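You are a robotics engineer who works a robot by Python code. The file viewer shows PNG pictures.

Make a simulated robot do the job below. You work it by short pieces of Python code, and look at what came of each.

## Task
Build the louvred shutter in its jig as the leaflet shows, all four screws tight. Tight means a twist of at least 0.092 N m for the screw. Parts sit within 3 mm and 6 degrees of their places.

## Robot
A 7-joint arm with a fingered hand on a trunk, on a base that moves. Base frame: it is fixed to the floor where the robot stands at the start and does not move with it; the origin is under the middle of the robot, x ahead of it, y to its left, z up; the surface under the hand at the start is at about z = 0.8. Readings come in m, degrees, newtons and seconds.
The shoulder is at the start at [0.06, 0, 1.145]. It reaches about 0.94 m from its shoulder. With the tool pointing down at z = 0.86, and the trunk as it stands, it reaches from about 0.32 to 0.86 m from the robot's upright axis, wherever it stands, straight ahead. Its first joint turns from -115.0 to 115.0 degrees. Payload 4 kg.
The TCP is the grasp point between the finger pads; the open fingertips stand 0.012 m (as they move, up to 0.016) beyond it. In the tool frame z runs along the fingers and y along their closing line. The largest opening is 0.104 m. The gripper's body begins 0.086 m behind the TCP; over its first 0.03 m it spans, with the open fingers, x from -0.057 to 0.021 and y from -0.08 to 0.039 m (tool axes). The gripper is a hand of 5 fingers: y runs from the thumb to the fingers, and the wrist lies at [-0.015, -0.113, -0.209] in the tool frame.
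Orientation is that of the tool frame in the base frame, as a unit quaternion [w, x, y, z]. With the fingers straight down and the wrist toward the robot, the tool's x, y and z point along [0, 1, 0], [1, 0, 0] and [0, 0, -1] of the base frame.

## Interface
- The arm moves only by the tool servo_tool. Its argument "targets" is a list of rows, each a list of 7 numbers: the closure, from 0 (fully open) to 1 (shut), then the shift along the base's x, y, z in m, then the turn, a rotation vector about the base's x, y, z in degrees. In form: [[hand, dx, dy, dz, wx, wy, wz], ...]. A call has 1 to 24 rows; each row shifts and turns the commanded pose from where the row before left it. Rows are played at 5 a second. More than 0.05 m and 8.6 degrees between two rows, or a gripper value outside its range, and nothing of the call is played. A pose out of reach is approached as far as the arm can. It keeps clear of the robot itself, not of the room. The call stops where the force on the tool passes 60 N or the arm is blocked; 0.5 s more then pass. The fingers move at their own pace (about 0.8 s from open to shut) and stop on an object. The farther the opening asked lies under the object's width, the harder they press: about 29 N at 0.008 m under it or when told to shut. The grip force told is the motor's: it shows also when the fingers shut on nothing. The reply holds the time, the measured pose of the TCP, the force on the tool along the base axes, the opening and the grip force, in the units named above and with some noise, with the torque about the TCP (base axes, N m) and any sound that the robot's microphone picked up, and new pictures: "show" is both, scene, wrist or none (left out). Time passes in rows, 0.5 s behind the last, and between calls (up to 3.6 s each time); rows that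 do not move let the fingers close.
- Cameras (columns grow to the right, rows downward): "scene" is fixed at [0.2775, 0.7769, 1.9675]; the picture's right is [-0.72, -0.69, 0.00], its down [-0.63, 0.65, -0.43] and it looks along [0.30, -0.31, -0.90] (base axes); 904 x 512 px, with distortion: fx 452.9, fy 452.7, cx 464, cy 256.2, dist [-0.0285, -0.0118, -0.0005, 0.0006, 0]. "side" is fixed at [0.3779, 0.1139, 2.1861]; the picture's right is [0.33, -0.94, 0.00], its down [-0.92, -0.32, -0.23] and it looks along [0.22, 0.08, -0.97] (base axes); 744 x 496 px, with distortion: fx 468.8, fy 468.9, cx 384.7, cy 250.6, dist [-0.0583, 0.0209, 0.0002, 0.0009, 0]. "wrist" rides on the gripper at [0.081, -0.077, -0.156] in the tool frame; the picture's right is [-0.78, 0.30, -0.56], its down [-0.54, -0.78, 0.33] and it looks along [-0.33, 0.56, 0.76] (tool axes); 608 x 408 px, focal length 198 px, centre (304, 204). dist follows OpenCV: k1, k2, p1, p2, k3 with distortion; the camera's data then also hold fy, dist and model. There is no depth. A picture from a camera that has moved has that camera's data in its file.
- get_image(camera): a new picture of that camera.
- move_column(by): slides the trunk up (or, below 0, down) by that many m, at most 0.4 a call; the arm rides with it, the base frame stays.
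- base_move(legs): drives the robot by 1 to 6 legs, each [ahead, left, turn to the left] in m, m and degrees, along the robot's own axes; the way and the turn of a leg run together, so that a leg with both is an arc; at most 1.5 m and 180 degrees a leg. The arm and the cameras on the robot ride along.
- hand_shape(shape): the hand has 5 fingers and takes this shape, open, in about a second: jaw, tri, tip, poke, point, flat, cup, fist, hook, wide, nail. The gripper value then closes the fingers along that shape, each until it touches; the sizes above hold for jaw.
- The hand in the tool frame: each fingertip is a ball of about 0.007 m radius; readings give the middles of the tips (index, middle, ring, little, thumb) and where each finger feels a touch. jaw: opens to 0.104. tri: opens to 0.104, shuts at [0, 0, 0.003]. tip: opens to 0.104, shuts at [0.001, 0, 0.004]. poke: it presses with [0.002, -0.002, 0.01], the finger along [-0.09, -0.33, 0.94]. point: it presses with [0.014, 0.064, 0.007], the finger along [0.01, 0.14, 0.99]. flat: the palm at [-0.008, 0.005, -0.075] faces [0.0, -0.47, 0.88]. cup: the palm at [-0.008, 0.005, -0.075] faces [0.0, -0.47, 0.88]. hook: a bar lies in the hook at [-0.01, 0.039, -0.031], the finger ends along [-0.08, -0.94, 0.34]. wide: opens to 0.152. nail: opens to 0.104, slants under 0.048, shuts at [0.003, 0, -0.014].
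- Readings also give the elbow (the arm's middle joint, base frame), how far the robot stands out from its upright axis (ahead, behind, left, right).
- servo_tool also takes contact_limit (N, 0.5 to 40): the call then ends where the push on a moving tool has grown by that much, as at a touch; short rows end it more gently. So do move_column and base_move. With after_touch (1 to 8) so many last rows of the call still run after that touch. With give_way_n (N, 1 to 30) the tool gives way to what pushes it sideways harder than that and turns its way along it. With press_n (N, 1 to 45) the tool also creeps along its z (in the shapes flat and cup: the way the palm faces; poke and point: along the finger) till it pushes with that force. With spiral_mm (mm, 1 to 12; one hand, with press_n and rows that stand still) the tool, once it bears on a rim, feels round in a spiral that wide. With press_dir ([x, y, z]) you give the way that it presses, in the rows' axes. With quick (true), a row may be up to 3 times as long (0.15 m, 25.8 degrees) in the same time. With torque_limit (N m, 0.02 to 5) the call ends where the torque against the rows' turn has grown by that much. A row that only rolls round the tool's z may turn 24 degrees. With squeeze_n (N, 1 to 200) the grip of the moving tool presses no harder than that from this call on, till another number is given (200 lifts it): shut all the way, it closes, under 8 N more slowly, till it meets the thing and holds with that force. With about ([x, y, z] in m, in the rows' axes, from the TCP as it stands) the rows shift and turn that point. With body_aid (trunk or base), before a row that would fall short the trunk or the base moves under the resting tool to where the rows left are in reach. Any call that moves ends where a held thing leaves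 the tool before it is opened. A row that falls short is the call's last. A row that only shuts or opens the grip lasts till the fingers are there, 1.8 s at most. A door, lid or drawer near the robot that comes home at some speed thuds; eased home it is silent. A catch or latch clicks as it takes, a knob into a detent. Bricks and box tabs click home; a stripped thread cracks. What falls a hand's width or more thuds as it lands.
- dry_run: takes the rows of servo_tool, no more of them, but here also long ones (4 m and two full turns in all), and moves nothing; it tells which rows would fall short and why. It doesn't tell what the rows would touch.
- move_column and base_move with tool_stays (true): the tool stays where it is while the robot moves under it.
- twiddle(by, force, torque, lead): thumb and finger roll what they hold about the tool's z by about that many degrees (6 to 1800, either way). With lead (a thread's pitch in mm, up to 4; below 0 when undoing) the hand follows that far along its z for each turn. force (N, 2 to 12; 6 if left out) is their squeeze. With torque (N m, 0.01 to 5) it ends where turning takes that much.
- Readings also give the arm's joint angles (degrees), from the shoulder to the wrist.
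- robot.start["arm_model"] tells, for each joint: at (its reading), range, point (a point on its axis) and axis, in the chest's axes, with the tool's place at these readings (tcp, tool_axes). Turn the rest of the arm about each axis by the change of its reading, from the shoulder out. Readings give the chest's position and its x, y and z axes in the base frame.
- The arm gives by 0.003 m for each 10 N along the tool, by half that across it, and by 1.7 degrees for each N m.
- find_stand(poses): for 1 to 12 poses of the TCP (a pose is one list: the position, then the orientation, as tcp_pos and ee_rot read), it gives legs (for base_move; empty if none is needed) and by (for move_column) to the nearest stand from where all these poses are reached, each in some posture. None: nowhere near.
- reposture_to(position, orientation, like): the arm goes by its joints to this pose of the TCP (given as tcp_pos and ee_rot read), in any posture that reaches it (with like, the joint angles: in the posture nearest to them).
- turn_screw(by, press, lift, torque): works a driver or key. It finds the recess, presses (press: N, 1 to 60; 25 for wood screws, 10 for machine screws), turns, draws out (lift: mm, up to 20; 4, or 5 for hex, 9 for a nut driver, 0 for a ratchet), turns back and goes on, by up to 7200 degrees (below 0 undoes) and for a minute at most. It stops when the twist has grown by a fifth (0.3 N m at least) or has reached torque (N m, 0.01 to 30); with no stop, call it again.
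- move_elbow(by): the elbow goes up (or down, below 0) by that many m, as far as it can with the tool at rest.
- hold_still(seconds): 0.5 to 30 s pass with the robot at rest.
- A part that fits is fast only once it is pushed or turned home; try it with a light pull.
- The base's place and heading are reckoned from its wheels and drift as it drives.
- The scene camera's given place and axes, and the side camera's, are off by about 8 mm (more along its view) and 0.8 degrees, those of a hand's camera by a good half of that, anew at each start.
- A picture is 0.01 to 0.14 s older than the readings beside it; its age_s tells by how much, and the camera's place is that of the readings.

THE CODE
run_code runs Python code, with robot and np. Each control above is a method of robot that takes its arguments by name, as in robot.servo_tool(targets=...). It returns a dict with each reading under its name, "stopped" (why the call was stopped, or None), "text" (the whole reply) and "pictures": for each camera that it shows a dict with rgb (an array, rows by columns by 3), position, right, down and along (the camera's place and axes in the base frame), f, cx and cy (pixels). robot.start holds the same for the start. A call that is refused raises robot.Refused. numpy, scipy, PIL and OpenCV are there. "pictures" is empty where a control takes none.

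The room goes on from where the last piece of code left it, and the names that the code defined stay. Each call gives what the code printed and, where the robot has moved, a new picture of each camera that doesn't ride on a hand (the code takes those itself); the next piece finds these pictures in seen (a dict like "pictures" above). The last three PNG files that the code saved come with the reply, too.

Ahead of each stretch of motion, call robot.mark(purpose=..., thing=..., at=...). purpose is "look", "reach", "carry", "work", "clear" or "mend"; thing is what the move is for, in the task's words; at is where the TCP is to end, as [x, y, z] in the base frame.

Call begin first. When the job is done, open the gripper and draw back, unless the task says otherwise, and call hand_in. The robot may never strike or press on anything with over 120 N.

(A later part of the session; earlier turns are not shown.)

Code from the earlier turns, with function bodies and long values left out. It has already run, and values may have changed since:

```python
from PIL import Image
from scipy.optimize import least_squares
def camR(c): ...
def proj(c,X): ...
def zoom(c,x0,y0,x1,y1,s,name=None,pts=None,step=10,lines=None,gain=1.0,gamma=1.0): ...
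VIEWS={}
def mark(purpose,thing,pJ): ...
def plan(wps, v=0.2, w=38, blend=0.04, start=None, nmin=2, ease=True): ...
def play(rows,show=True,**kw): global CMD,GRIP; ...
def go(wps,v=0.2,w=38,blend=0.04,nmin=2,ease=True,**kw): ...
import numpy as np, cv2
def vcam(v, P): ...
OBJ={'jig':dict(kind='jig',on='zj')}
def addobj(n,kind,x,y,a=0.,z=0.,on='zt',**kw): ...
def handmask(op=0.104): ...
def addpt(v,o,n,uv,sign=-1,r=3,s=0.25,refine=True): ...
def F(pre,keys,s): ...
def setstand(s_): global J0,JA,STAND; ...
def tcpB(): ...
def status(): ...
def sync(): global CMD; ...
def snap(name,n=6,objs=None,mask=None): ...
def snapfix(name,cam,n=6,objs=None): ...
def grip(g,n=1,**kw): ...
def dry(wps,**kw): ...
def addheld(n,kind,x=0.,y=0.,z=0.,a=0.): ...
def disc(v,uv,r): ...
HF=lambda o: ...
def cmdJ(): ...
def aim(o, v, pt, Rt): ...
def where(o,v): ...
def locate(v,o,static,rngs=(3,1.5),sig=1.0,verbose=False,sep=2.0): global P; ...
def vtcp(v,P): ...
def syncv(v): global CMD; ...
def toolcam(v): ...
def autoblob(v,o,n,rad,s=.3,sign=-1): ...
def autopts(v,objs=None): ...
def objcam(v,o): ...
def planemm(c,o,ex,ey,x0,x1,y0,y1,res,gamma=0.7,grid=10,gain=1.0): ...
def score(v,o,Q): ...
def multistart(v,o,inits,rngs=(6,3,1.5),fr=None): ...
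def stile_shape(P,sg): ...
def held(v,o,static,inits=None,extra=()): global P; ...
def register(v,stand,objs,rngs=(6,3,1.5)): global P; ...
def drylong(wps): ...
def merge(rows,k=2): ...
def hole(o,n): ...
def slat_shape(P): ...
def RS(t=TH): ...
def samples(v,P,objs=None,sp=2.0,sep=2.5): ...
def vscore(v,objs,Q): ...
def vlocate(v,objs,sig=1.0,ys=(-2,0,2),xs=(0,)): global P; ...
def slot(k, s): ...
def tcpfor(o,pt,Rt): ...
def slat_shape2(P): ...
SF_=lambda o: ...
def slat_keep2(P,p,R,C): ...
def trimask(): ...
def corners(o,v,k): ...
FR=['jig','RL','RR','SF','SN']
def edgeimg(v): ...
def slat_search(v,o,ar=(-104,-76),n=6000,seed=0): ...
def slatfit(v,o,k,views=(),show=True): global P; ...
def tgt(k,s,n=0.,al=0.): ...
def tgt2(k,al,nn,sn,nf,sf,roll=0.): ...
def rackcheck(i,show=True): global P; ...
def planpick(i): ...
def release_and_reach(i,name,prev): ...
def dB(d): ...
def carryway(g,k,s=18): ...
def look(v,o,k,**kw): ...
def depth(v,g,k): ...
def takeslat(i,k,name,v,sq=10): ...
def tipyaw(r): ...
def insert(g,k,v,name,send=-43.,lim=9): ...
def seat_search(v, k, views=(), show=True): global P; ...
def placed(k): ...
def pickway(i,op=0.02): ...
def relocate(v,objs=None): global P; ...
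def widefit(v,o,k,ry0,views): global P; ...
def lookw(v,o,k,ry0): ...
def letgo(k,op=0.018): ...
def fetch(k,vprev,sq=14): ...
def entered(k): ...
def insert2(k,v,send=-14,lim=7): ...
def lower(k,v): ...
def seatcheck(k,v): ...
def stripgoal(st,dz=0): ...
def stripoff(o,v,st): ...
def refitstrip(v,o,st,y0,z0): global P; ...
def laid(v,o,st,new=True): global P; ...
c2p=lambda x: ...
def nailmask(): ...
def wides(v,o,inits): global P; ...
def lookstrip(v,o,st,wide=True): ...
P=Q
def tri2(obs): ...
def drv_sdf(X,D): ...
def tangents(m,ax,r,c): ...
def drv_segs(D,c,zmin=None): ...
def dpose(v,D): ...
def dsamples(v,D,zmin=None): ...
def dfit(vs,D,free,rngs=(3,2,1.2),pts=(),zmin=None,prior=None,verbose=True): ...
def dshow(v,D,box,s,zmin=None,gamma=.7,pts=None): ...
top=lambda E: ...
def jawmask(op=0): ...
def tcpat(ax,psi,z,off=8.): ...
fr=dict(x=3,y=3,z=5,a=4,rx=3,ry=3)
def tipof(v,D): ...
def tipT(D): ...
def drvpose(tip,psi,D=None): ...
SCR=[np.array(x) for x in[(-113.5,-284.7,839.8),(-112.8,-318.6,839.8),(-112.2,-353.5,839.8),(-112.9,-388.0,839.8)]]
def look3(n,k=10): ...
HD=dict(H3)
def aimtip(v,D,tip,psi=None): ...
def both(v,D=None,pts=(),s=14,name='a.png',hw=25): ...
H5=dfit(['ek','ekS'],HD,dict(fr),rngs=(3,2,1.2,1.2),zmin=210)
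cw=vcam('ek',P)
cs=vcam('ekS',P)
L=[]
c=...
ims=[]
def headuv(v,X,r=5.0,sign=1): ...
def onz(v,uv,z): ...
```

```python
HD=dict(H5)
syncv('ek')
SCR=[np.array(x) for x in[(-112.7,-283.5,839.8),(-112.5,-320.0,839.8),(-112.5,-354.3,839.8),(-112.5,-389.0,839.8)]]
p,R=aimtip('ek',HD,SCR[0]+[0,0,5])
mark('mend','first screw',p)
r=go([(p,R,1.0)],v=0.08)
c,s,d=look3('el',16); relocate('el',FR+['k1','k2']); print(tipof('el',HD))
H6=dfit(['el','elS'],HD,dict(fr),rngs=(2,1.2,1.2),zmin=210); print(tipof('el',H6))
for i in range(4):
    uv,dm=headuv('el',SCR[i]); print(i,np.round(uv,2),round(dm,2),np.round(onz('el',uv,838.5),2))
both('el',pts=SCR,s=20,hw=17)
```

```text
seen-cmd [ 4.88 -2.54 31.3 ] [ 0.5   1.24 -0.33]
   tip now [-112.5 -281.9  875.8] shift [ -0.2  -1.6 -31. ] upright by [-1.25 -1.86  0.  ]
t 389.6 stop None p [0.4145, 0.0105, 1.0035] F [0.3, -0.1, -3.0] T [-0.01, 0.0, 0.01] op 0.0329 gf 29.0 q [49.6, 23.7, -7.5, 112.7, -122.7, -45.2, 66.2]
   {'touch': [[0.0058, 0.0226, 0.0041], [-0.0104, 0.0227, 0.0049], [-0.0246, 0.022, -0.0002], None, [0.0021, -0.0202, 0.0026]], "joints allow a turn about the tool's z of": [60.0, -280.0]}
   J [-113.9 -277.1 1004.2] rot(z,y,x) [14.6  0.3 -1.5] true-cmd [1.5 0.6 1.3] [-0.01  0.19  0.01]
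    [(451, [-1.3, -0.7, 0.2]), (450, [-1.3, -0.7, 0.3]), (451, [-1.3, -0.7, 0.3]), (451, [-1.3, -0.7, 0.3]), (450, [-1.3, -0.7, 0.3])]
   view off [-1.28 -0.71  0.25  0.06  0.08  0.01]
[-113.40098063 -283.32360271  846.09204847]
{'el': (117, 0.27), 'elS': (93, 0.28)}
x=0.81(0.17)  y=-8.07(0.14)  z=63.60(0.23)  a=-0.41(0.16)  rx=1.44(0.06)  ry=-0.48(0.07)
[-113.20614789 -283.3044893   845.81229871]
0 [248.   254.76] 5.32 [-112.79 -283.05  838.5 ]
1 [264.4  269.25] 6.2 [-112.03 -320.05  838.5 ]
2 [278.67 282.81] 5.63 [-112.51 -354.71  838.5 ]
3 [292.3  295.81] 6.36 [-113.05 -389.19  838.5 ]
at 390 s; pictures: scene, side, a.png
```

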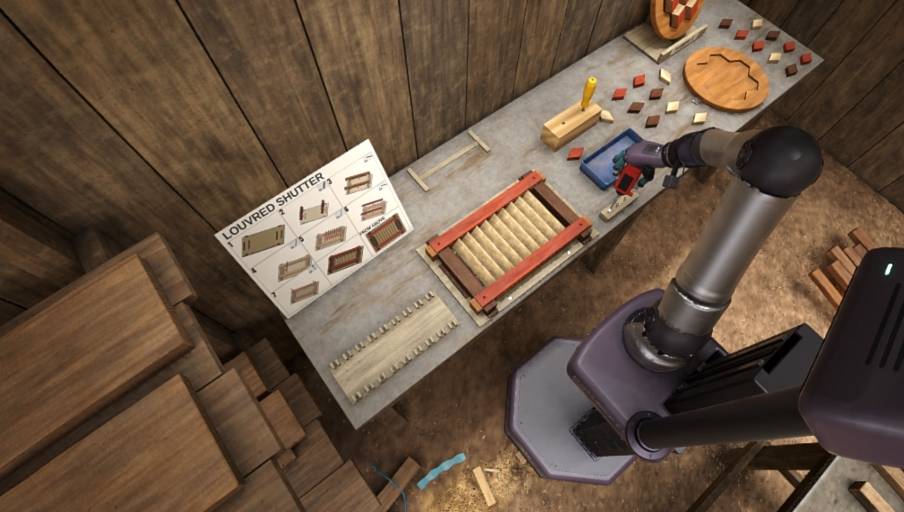

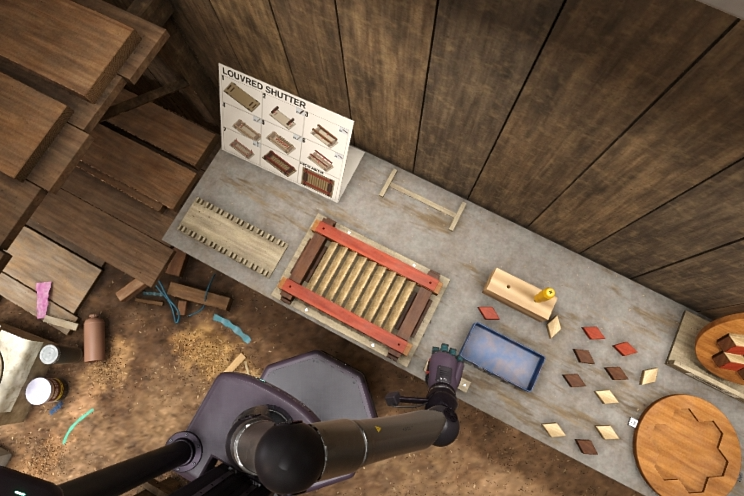

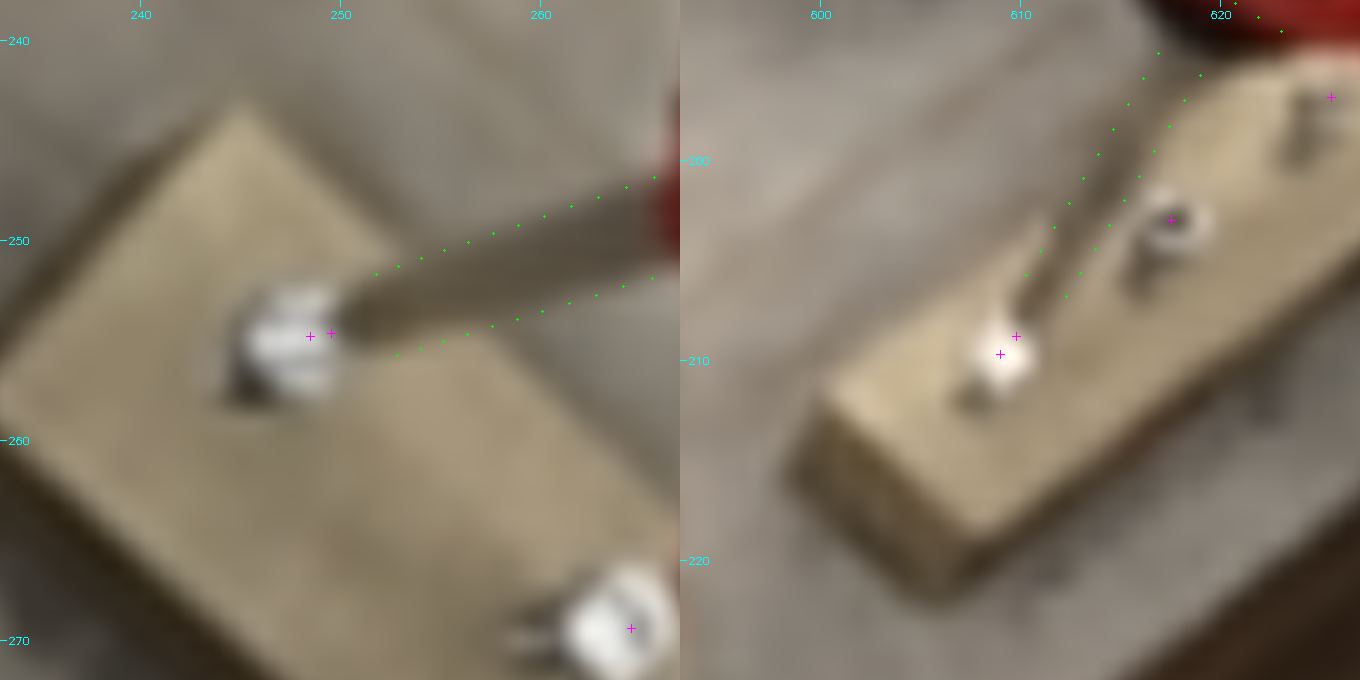

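```python
mark('mend','first screw',cmdJ()[0]+[0,0,-0.008])
rows=[[1.0,*dB([0.0006,-0.0002,-0.002]),0,0,0]]+[[1.0,*dB([0,0,-0.001]),0,0,0]]*12
r=play([list(map(float,x)) for x in rows],contact_limit=2.5)
c,s,d=look3('em',16); relocate('em',FR+['k1','k2']); print(tipof('em',HD))
H6=dfit(['em','emS'],HD,dict(fr),rngs=(2,1.2,1.2),zmin=210); print(tipof('em',H6))
both('em',pts=SCR,s=20,hw=17)
```

```text
t 392.4 stop stopped in row 11: the force on the tool changed by as much as was asked; the commanded pose now lies on the row's line, as far along as the tool got p [0.4146, 0.0101, 0.9962] F [0.1, 0.7, -3.6] T [0.02, 0.02, -0.01] op 0.0329 gf 29.1 q [49.7, 24.9, -7.3, 112.9, -121.5, -44.3, 64.7]
   {'touch': [[0.0064, 0.0226, 0.0036], [-0.0112, 0.0214, 0.0042], [-0.0238, 0.021, -0.0003], None, [0.0017, -0.0205, 0.0037]], "joints allow a turn about the tool's z of": [270.0, -280.0], 'stopped in row 11': "the force on the tool changed by as much as was asked; the commanded pose now lies on the row's line, as far along as the tool got"}
   J [-112.2 -277.3  996. ] rot(z,y,x) [14.47  0.34 -1.51] true-cmd [ 0.6  0.6 -0.2] [-0.05  0.04  0.02]
    [(457, [-2.0, -0.6, -0.3]), (461, [-1.9, -0.5, -0.4]), (457, [-1.9, -0.6, -0.3]), (457, [-2.0, -0.6, -0.3]), (459, [-1.9, -0.5, -0.5])]
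   view off [-1.92 -0.54 -0.41  0.02  0.09  0.07]
[-112.36683497 -283.51970372  837.22122862]
{'em': (117, 0.28), 'emS': (93, 0.27)}
x=0.65(0.17)  y=-7.96(0.15)  z=63.67(0.23)  a=-0.53(0.16)  rx=1.41(0.06)  ry=-0.48(0.07)
[-112.32518755 -283.55735745  837.01139363]
at 392 s; pictures: scene, side, a.png
```

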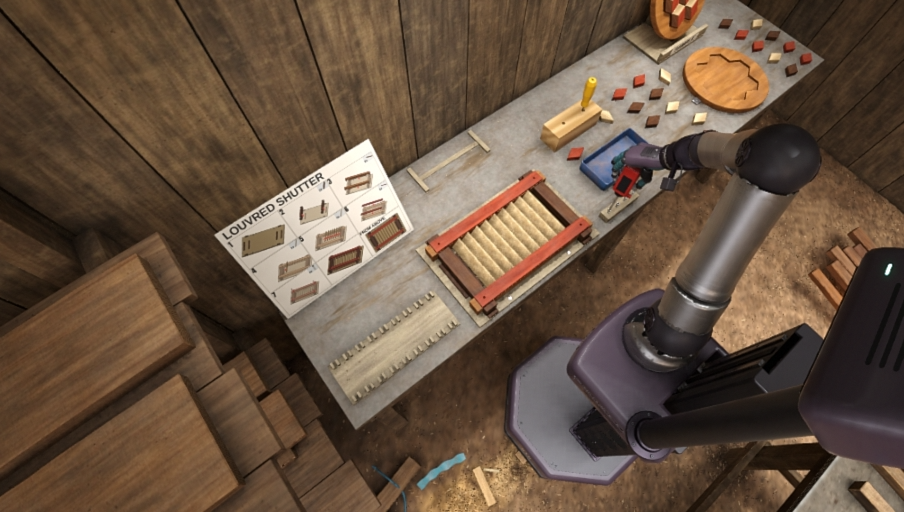

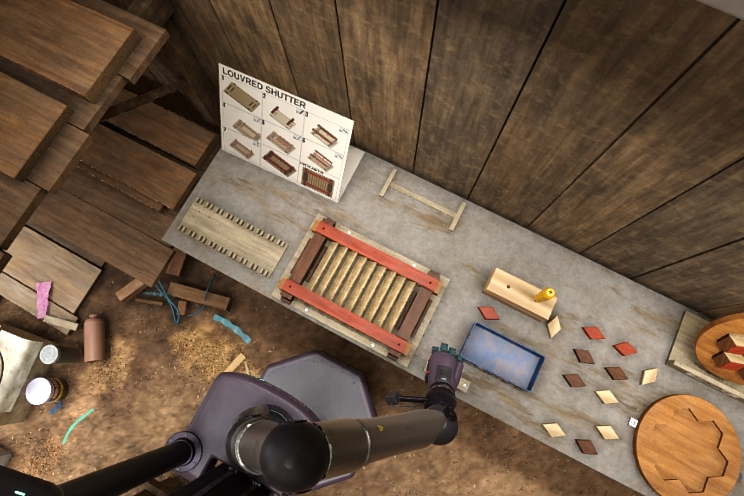

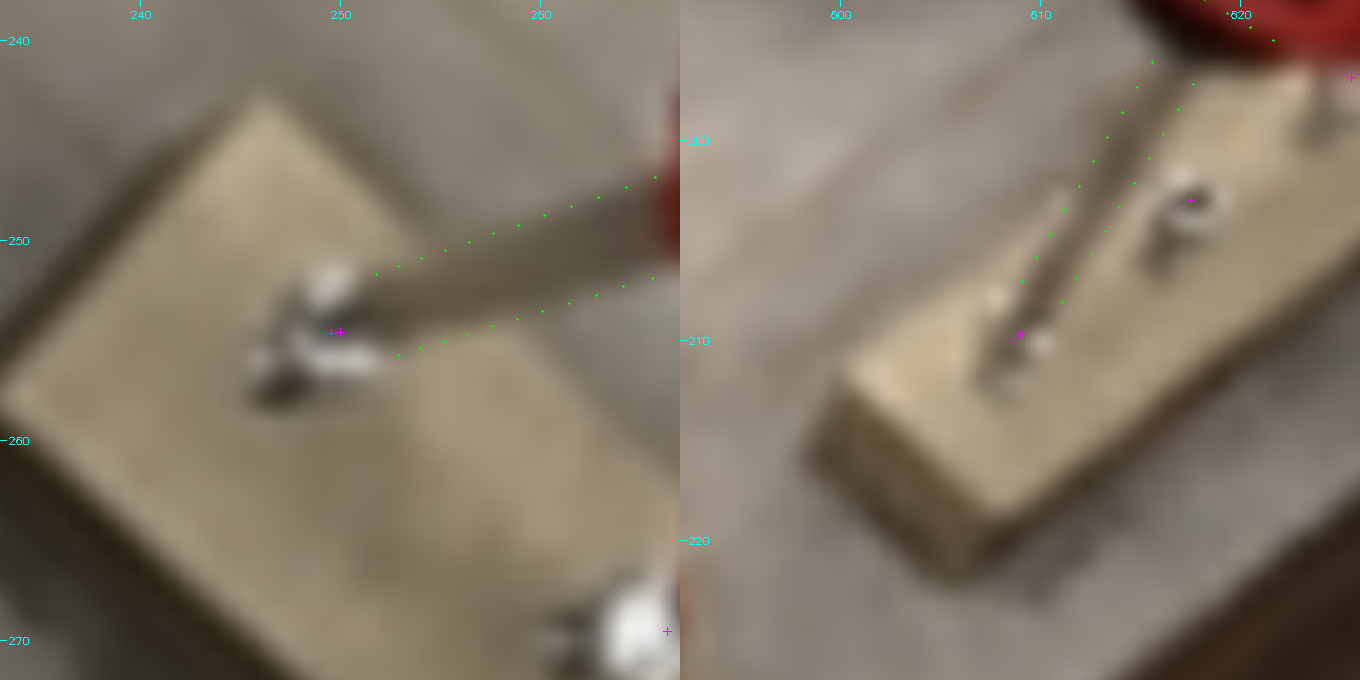

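```python
mark('work','first screw',cmdJ()[0]+[0,-0.001,-0.001])
rows=[[1.0,*dB([0,-0.0004,0]),0,0,0]]*3+[[1.0,0,0,0,0,0,0]]*3
r=play([list(map(float,x)) for x in rows],press_n=4); print(r['text'][-400:])
c,s,d=look3('en',16); relocate('en',FR+['k1','k2']); print(tipof('en',HD))
H6=dfit(['en','enS'],HD,dict(fr),rngs=(2,1.2,1.2),zmin=210); print(tipof('en',H6))
both('en',pts=SCR,s=20,hw=17)
```

```text
t 393.9 stop None p [0.4153, 0.0099, 0.9949] F [0.3, 0.2, 2.0] T [-0.02, 0.01, 0.02] op 0.0327 gf 29.3 q [49.8, 25.1, -7.4, 112.7, -121.4, -44.4, 64.5]
   {'mean force': [0.13, -0.02, 2.13], 'touch': [[0.0064, 0.0217, 0.0041], [-0.0106, 0.022, 0.0031], [-0.0235, 0.0213, 0.0], None, [0.0015, -0.0198, 0.0021]], "joints allow a turn about the tool's z of": [270.0, -280.0]}
   J [-112.5 -279.9  996.1] rot(z,y,x) [14.5   0.26 -1.58] true-cmd [-0.5 -1.9  1.2] [-0.12 -0.04  0.05]
[49.8, 25.1, -7.4, 112.7, -121.4, -44.4, 64.5]
elbow: [0.2144, 0.2035, 1.4646]
joints allow a turn about the tool's z of: [270.0, -280.0]
trunk travel left (down, up): [-0.727, 0.263]
robot x, y, heading: [0.0746, 0.3339, -7.2]
stands out: [0.446, 0.276, 0.276, 0.372]
chest position: [0.0713, 0.3352, 1.1472]
chest axes: [[0.9919, -0.1268, -0.0007], [0.1268, 0.9919, 0.0003], [0.0007, -0.0004, 1.0]]
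    [(421, [-1.9, 0.2, -0.7]), (420, [-1.9, 0.2, -0.7]), (421, [-1.9, 0.2, -0.7]), (420, [-1.9, 0.2, -0.7]), (419, [-1.8, 0.3, -0.9])]
   view off [-1.86  0.24 -0.74  0.04  0.11  0.07]
[-112.55697739 -285.47235077  836.9471346 ]
{'en': (116, 0.25), 'enS': (94, 0.21)}
x=0.76(0.17)  y=-7.82(0.14)  z=63.93(0.23)  a=-0.51(0.16)  rx=1.28(0.06)  ry=-0.40(0.07)
[-112.59286535 -285.8989153   836.99071694]
at 394 s; pictures: scene, side, a.png
```

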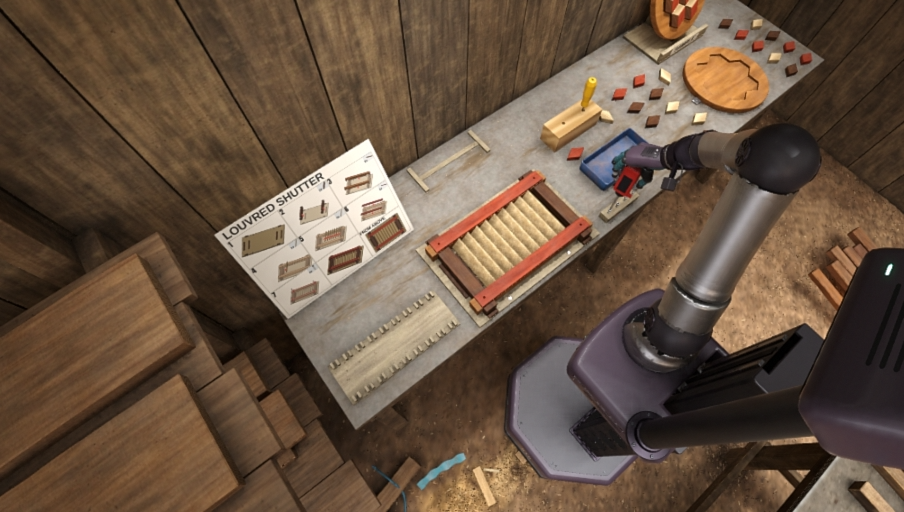

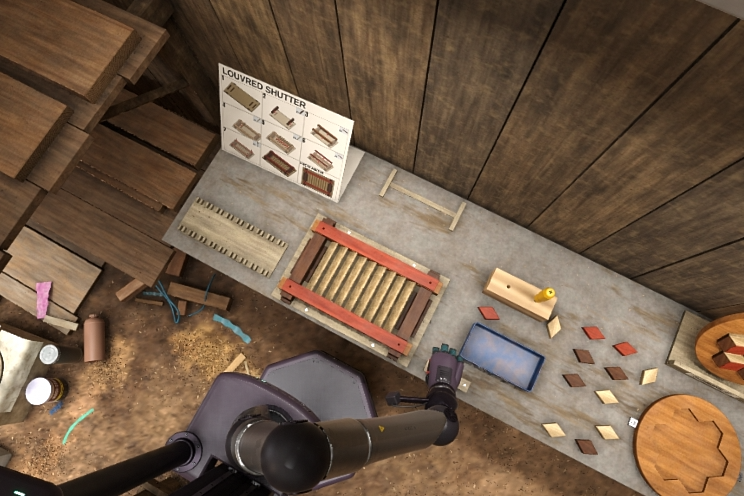

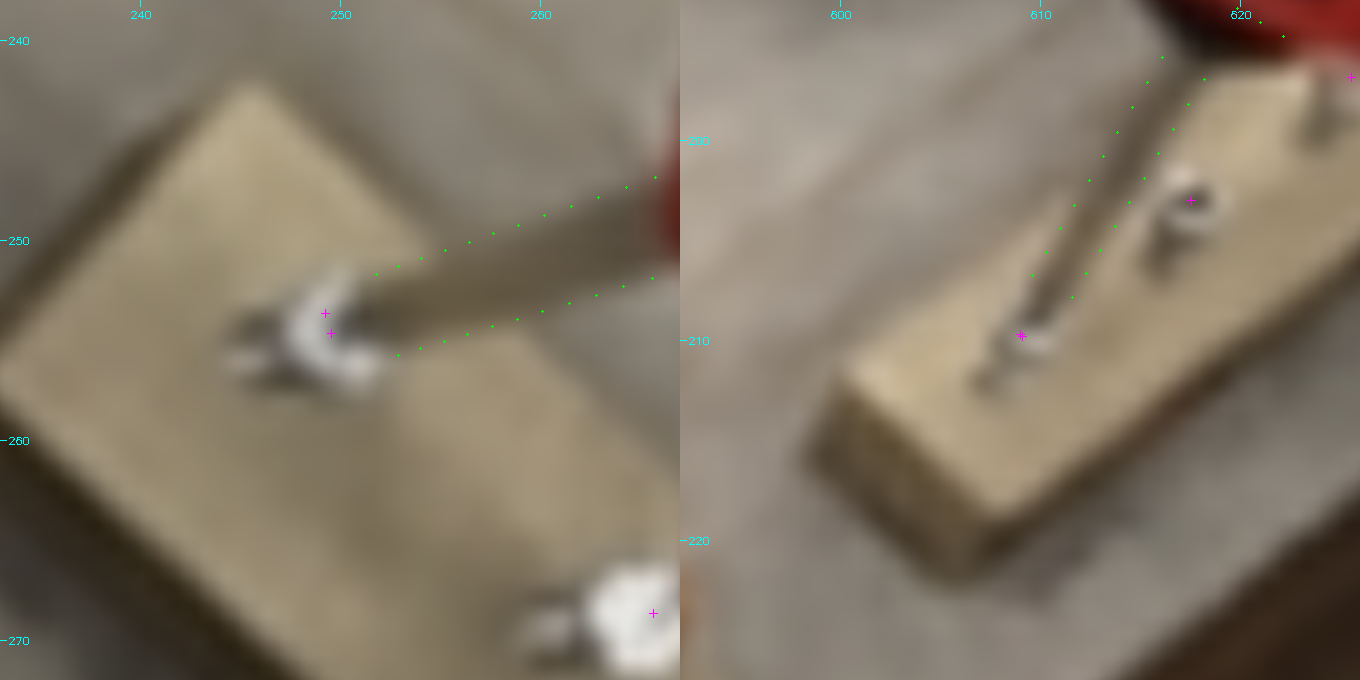

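```python
mark('carry','first screw',cmdJ()[0]+[0,0.0005,0.013])
rows=[[1.0,*dB([0,0.0002,0.002]),0,0,0],[1.0,*dB([0,0.0003,0.003]),0,0,0],[1.0,*dB([0,0.0001,0.004]),0,0,0],[1.0,*dB([0,0,0.004]),0,0,0]]
r=play([list(map(float,x)) for x in rows])
c,s,d=look3('eo',16); relocate('eo',FR+['k1','k2']); print(tipof('eo',HD))
both('eo',pts=SCR,s=20,hw=17)
```

```text
t 395.3 stop None p [0.4139, 0.0103, 1.007] F [0.0, 0.6, -3.1] T [0.02, 0.0, -0.01] op 0.0328 gf 28.7 q [49.1, 23.4, -8.1, 112.5, -122.9, -45.5, 66.7]
   {'touch': [[0.0058, 0.0227, 0.0038], [-0.0107, 0.022, 0.004], [-0.0242, 0.0203, 0.0001], None, [0.0023, -0.02, 0.0031]], "joints allow a turn about the tool's z of": [50.0, -280.0]}
   J [-112.9 -279.2 1006.4] rot(z,y,x) [14.42  0.28 -1.56] true-cmd [-0.9 -1.8 -1.5] [-0.1  -0.02 -0.03]
    [(455, [-1.7, 0.7, 0.2]), (455, [-1.7, 0.7, 0.2]), (456, [-1.7, 0.7, 0.2]), (455, [-1.7, 0.7, 0.2]), (455, [-1.7, 0.7, 0.2])]
   view off [-1.67  0.75  0.2   0.07  0.09  0.11]
[-112.68884616 -284.0065387   848.23843036]
at 395 s; pictures: scene, side, a.png
```

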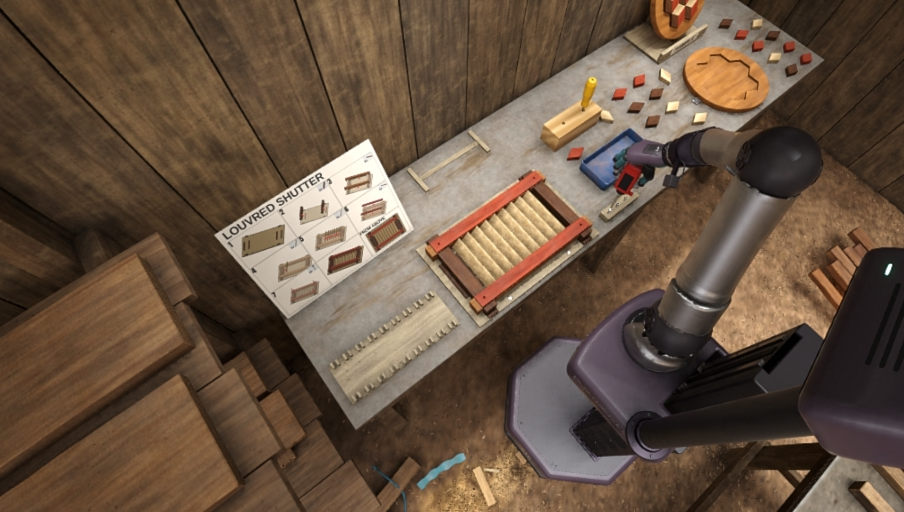

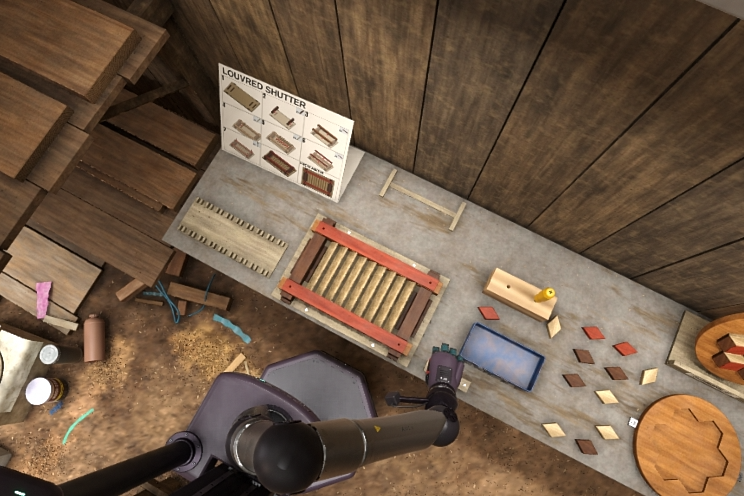

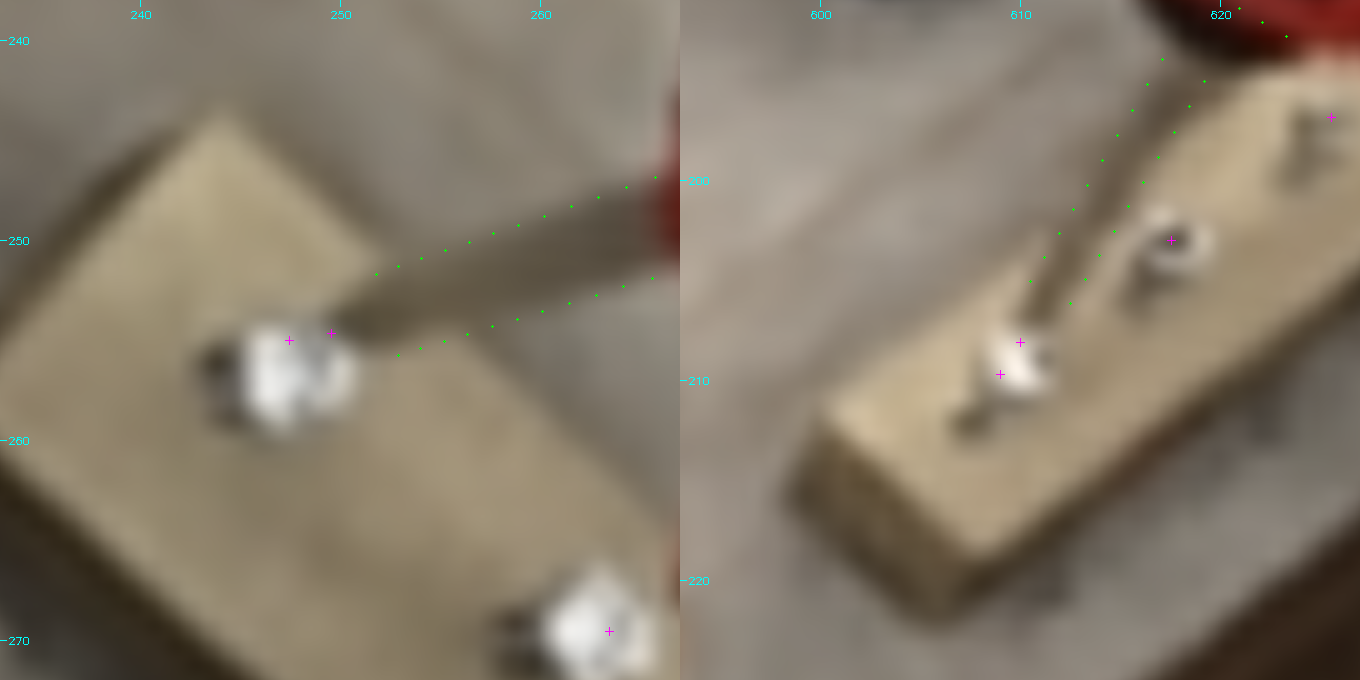

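```python
ims=[]
T0=np.array([186.1,-379.5,1024.7])
L=[]
for v,c in VIEWS.items():
    try: cc=vcam(v,P)
    except Exception as e: continue
    q=(T0-cc['position'])@camR(cc).T
    if q[2]<20: continue
    u=proj(cc,T0[None])[0]
    if 5<u[0]<c['rgb'].shape[1]-5 and 5<u[1]<c['rgb'].shape[0]-5 and cc['position'][2]>1060: L.append((round(q[2]),v,u.round(),np.round(cc['position'])))
L.sort(key=lambda x:x[0]); print(L[:16])
ims=[]
for v in('ea','eb','ec','ed','ee','D1'):
    cc=vcam(v,P); u=proj(cc,(T0-[0,0,40])[None])[0]; h=75 if v!='D1' else 25
    ims.append(zoom(VIEWS[v],u[0]-h,u[1]-h,u[0]+h+1,u[1]+h+1,240/h,step=50,gamma=.8)[:480,:480])
Image.fromarray(np.vstack([np.hstack(ims[:3]),np.hstack(ims[3:])])).save('a.png')
```

```text
[(138, 'ec', array([369., 217.]), array([ 103., -294., 1107.])), (138, 'ed', array([369., 218.]), array([ 103., -294., 1108.])), (142, 'eb', array([367., 221.]), array([ 103., -291., 1112.])), (144, 'ee', array([361., 220.]), array([ 102., -294., 1115.])), (144, 'ef', array([358., 217.]), array([  69., -359., 1115.])), (144, 'eg', array([355., 215.]), array([  70., -361., 1117.])), (207, 'eh', array([296., 241.]), array([  85., -321., 1200.])), (213, 'ea', array([293., 244.]), array([ 104., -296., 1208.])), (229, 'x', array([240., 167.]), array([  47., -384., 1225.])), (373, 'ad', array([526., 266.]), array([-123.,   97., 1114.])), (373, 'em', array([425., 154.]), array([-213., -219., 1150.])), (373, 'en', array([424., 153.]), array([-214., -221., 1150.])), (379, 'ej', array([422., 155.]), array([-214., -220., 1161.])), (380, 'el', array([420., 156.]), array([-214., -219., 1159.])), (382, 'ei', array([419., 155.]), array([-215., -222., 1165.])), (382, 'eo', array([419., 156.]), array([-214., -219., 1161.]))]
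at 395 s; pictures: a.png
```

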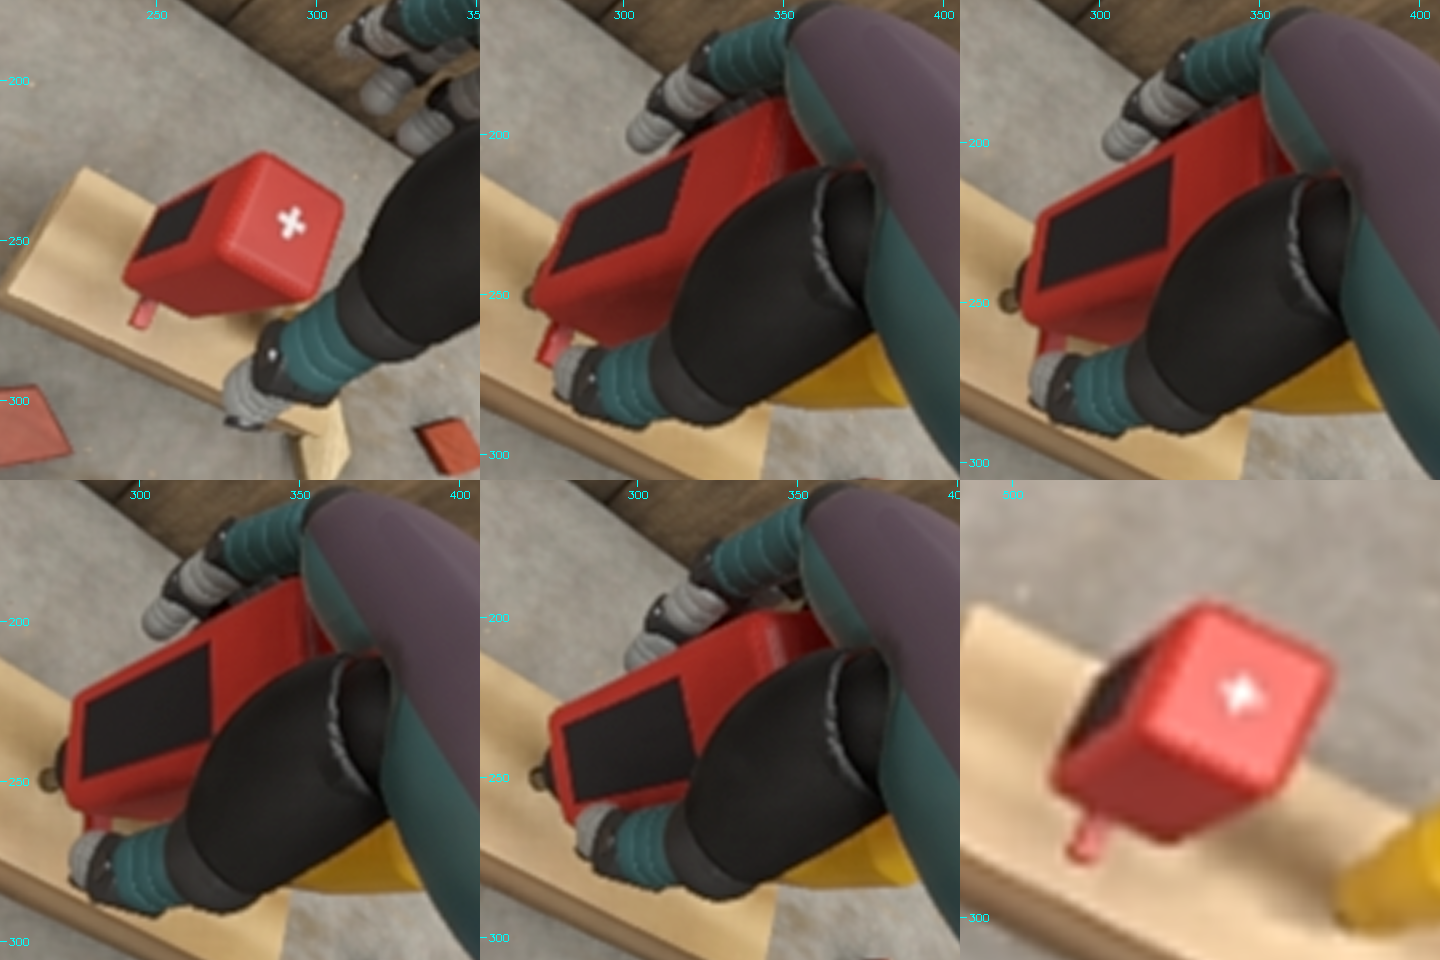

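```python
c,s,d=look3('eo',40)
for i in range(4):
    uv,dm=headuv('eo',SCR[i]+([-1,-2,0] if i==0 else [0,0,0])); print(i,np.round(uv,2),round(dm,2),np.round(onz('eo',uv,838.5),2))
ims=[]
for v in('ek','el','em','en','eo'):
    ims.append(zoom(VIEWS[v],238,245,262,265,12,step=5))
ims2=[zoom(VIEWS[v+'S'],600,197,624,217,12,step=5) for v in('ek','el','em','en','eo')]
Image.fromarray(np.vstack([np.hstack(ims),np.hstack(ims2)])).save('a.png')
# difference of scene pictures shows the bit alone
f=VIEWS['ekS']['f32']; g=VIEWS['ehS']['f32']; g=g*f[230:260,560:600].mean()/g[230:260,560:600].mean()
D_=np.clip(128+(f-g)*2,0,255).astype(np.uint8)
cs=vcam('ekS',P); p,R=dpose('ek',H5)
Image.fromarray(zoom(D_,603,188,625,214,36,step=2,pts=proj(cs,np.array([p+R@[0,0,-l] for l in(205,210,215,220,225)])))).save('b.png')
```

```text
0 [247.87 256.74] 5.49 [-113.85 -286.12  838.5 ]
1 [263.39 269.64] 6.25 [-112.27 -320.4   838.5 ]
2 [277.59 282.82] 5.79 [-112.44 -354.69  838.5 ]
3 [291.38 295.45] 7.81 [-112.4 -389.2  838.5]
at 395 s; pictures: a.png, b.png
```

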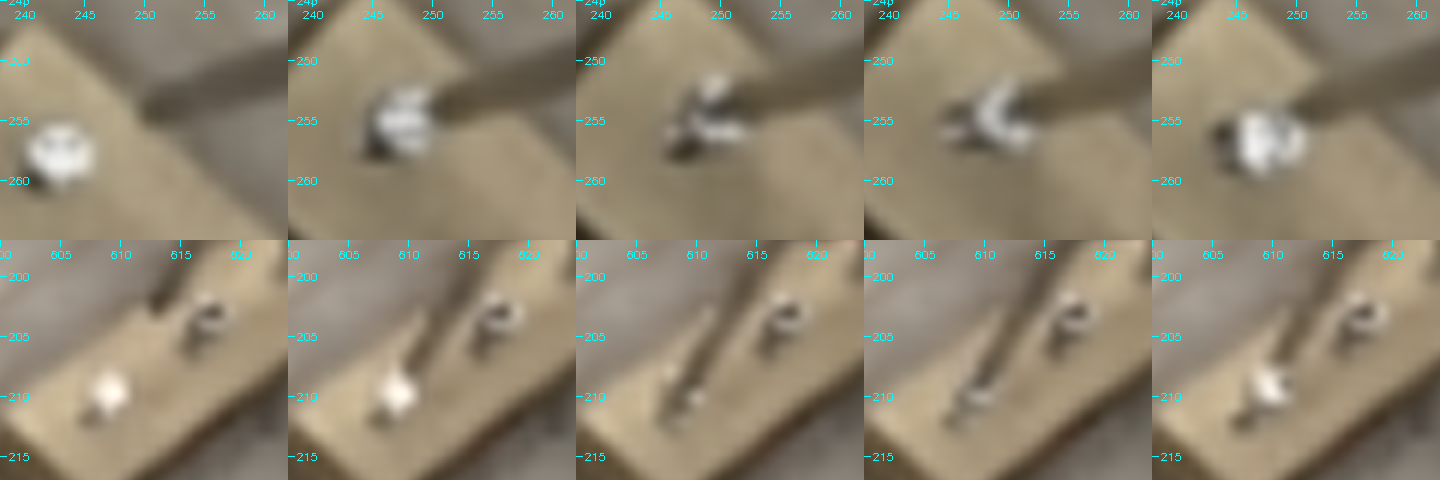

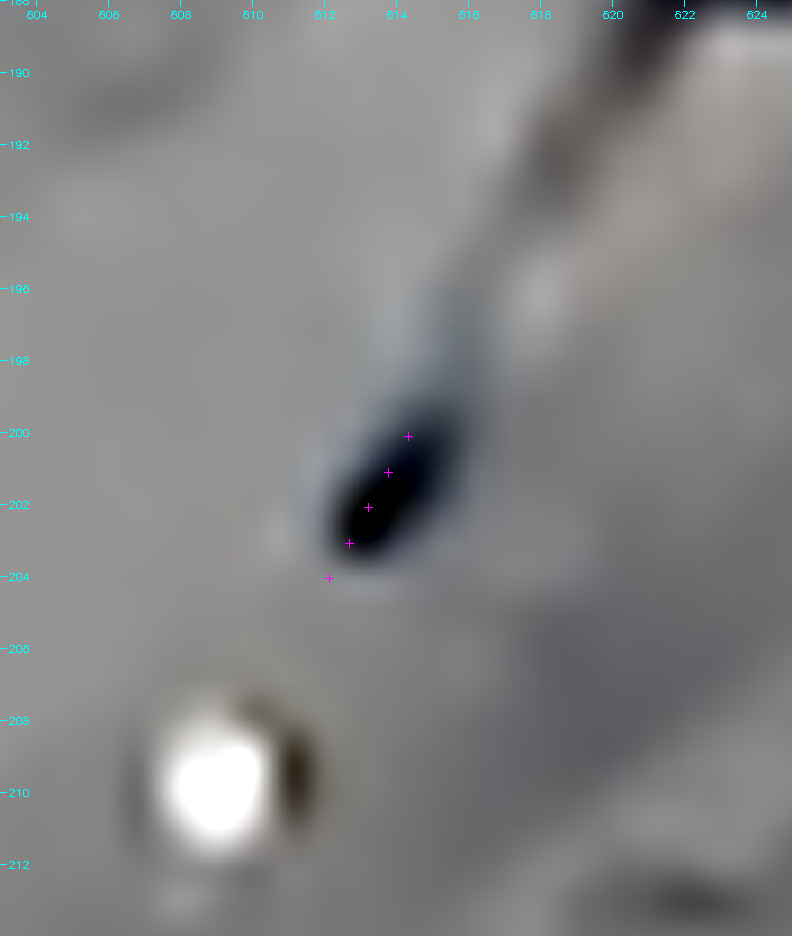

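```python
syncv('eo')
p,R=aimtip('eo',HD,np.array([-113.8,-286.0,843.0]))
mark('mend','first screw',p-[0,0,0.006])
rows=plan([(p,R,1.0)],v=0.02,ease=False)+[[1.0,*map(float,dB([0,0,-0.001])),0,0,0]]*10
r=play(rows,contact_limit=3)
c,s,d=look3('ep',16); relocate('ep',FR+['k1','k2']); print(tipof('ep',HD))
H6=dfit(['ep','epS'],HD,dict(fr),rngs=(2,1.2,1.2),zmin=210); print(tipof('ep',H6))
both('ep',pts=SCR,s=20,hw=17)
```

```text
seen-cmd [-2.72 -0.72 -1.51] [-0.04  0.07  0.08]
   tip now [-112.7 -284.   848.2] shift [-1.1 -2.  -5.2] upright by [ 0.01 -0.25  0.  ]
t 398.2 stop stopped in row 12: the force on the tool changed by as much as was asked; the commanded pose now lies on the row's line, as far along as the tool got p [0.4118, 0.0079, 0.9949] F [-0.2, 0.9, -0.9] T [0.01, 0.01, 0.01] op 0.0331 gf 28.7 q [50.2, 25.1, -7.7, 112.9, -120.7, -45.1, 63.4]
   {'touch': [[0.0058, 0.0218, 0.0043], [-0.011, 0.0217, 0.0043], [-0.0239, 0.0207, -0.0004], None, [0.0019, -0.0202, 0.0024]], "joints allow a turn about the tool's z of": [270.0, -280.0], 'stopped in row 12': "the force on the tool changed by as much as was asked; the commanded pose now lies on the row's line, as far along as the tool got"}
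   J [-116.4 -279.8  994.9] rot(z,y,x) [14.48 -0.24 -1.47] true-cmd [-1.2  0.6 -0. ] [-0.1  -0.06 -0.13]
    [(454, [-0.9, -0.7, 0.3]), (454, [-0.9, -0.7, 0.3]), (454, [-0.9, -0.7, 0.3]), (454, [-0.9, -0.7, 0.3]), (449, [-0.8, -0.6, 0.2])]
   view off [-0.86 -0.66  0.26  0.06  0.06  0.05]
[-113.83334365 -285.7963583   836.80616723]
{'ep': (117, 0.29), 'epS': (89, 0.2)}
x=0.75(0.17)  y=-7.79(0.14)  z=63.79(0.23)  a=-0.62(0.16)  rx=1.24(0.06)  ry=-0.44(0.08)
[-113.70955802 -286.30770054  836.71556517]
at 398 s; pictures: scene, side, a.png
```

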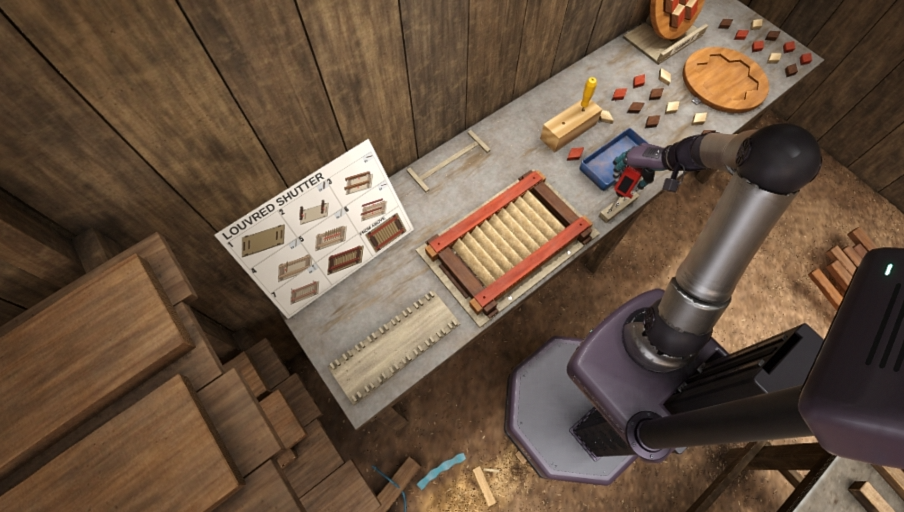

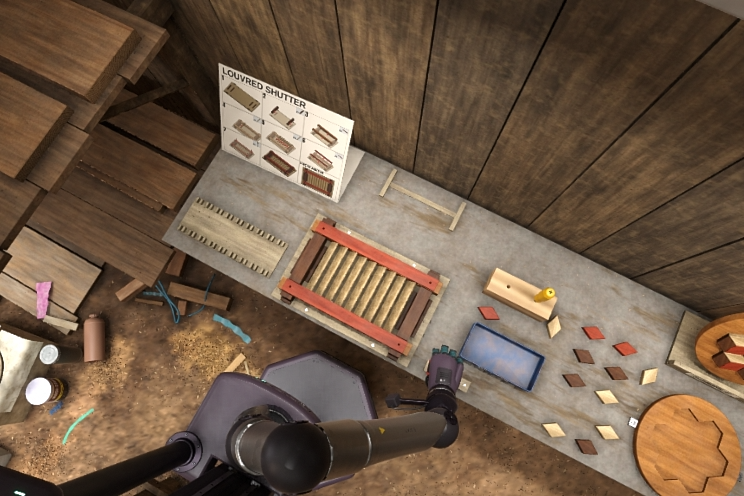

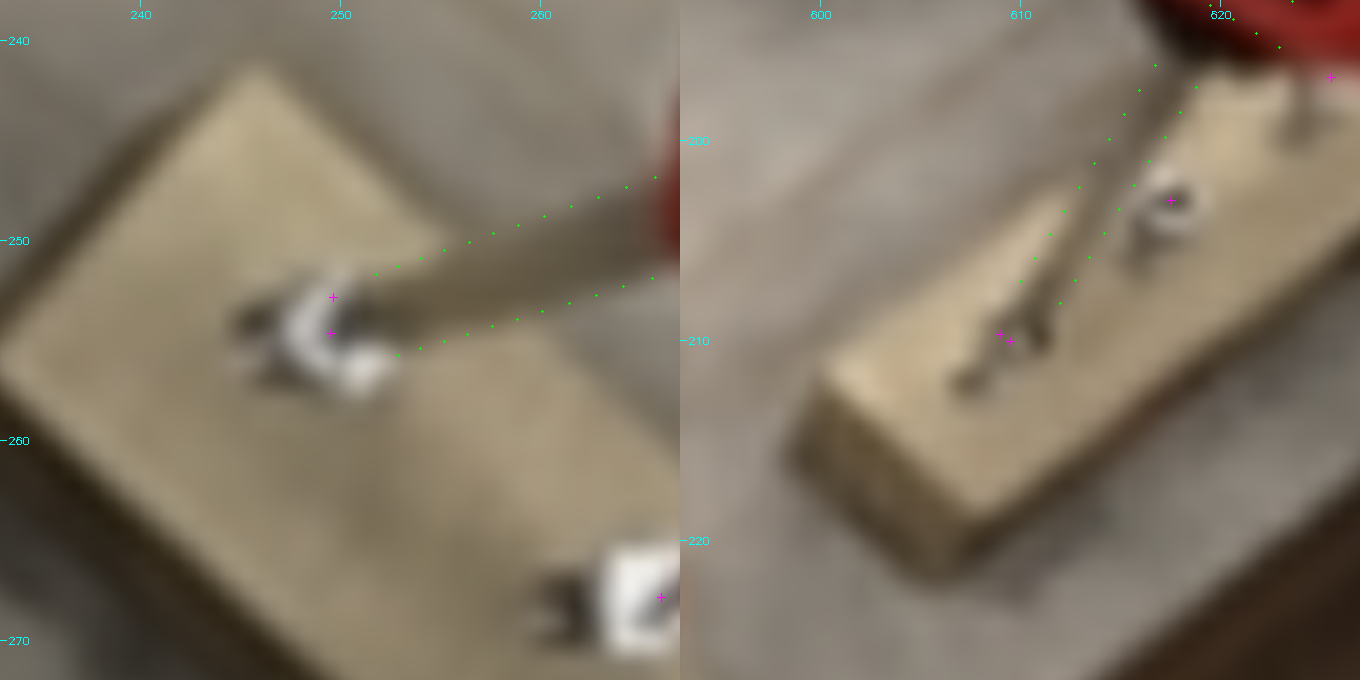

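```python
mark('mend','first screw',cmdJ()[0]+[0.0012,0.001,-0.002])
rows=[[1.0,*dB([0.0004,0.0003,-0.0005]),0,0,0]]*3+[[1.0,0,0,0,0,0,0]]*3
r=play([list(map(float,x)) for x in rows],press_n=12); print(r['text'][:500])
c,s,d=look3('eq',16); relocate('eq',FR+['k1','k2']); print(tipof('eq',HD))
H6=dfit(['eq','eqS'],HD,dict(fr),rngs=(2,1.2,1.2),zmin=210); print(tipof('eq',H6))
both('eq',pts=SCR,s=20,hw=17)
```

```text
t 399.5 stop None p [0.4139, 0.0091, 0.9946] F [-0.1, -0.3, 7.8] T [0.01, 0.0, 0.02] op 0.0331 gf 28.8 q [49.9, 25.3, -7.6, 112.8, -120.3, -44.8, 63.2]
   {'mean force': [-0.35, 0.27, 9.0], 'touch': [[0.0057, 0.022, 0.0043], [-0.0113, 0.022, 0.0028], [-0.0236, 0.0208, 0.0005], None, [0.0023, -0.0204, 0.0028]], "joints allow a turn about the tool's z of": [50.0, -280.0]}
   J [-114.5 -279.6  994.9] rot(z,y,x) [14.55 -0.33 -1.56] true-cmd [-1.2 -0.6  0.3] [-0.07  0.04  0.11]
time: 399.5
tcp_pos: [0.4139, 0.0091, 0.9946]
ee_rot: [0.01, 0.661, 0.75, -0.009]
ft_force: [-0.1, -0.3, 7.8]
mean force: [-0.35, 0.27, 9.0]
torque: [0.01, 0.0, 0.02]
opening: 0.0331
grasp_force: 28.8
shape: jaw
fingertips: [[0.0066, 0.0254, 0.0041], [-0.011, 0.0258, 0.0032], [-0.0282, 0.0243, -0.0005], [-0.0427, 0.0229, -0.0125], [0.0013, -0.0253, 0.0034]]
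touch: [[0.0057, 0.022, 0.0043], [-0.0113, 0.022, 0.0028], [-0.0236, 0.0208, 0.0005], -, [0.0023, -0.0204, 0.0028]]
joint angles: [49.9, 25.
    [(454, [-0.7, -0.3, -0.1]), (452, [-0.7, -0.3, -0.1]), (454, [-0.7, -0.3, -0.1]), (452, [-0.7, -0.3, -0.1]), (452, [-0.7, -0.2, -0.1])]
   view off [-0.71 -0.28 -0.05  0.04  0.06  0.05]
[-111.33509585 -285.75089759  836.25451371]
{'eq': (115, 0.26), 'eqS': (93, 0.26)}
x=1.32(0.17)  y=-7.79(0.14)  z=64.40(0.23)  a=-0.46(0.16)  rx=1.27(0.06)  ry=-0.07(0.08)
[-112.07546166 -286.33711472  836.76936184]
at 428 s; pictures: scene, side, a.png
```

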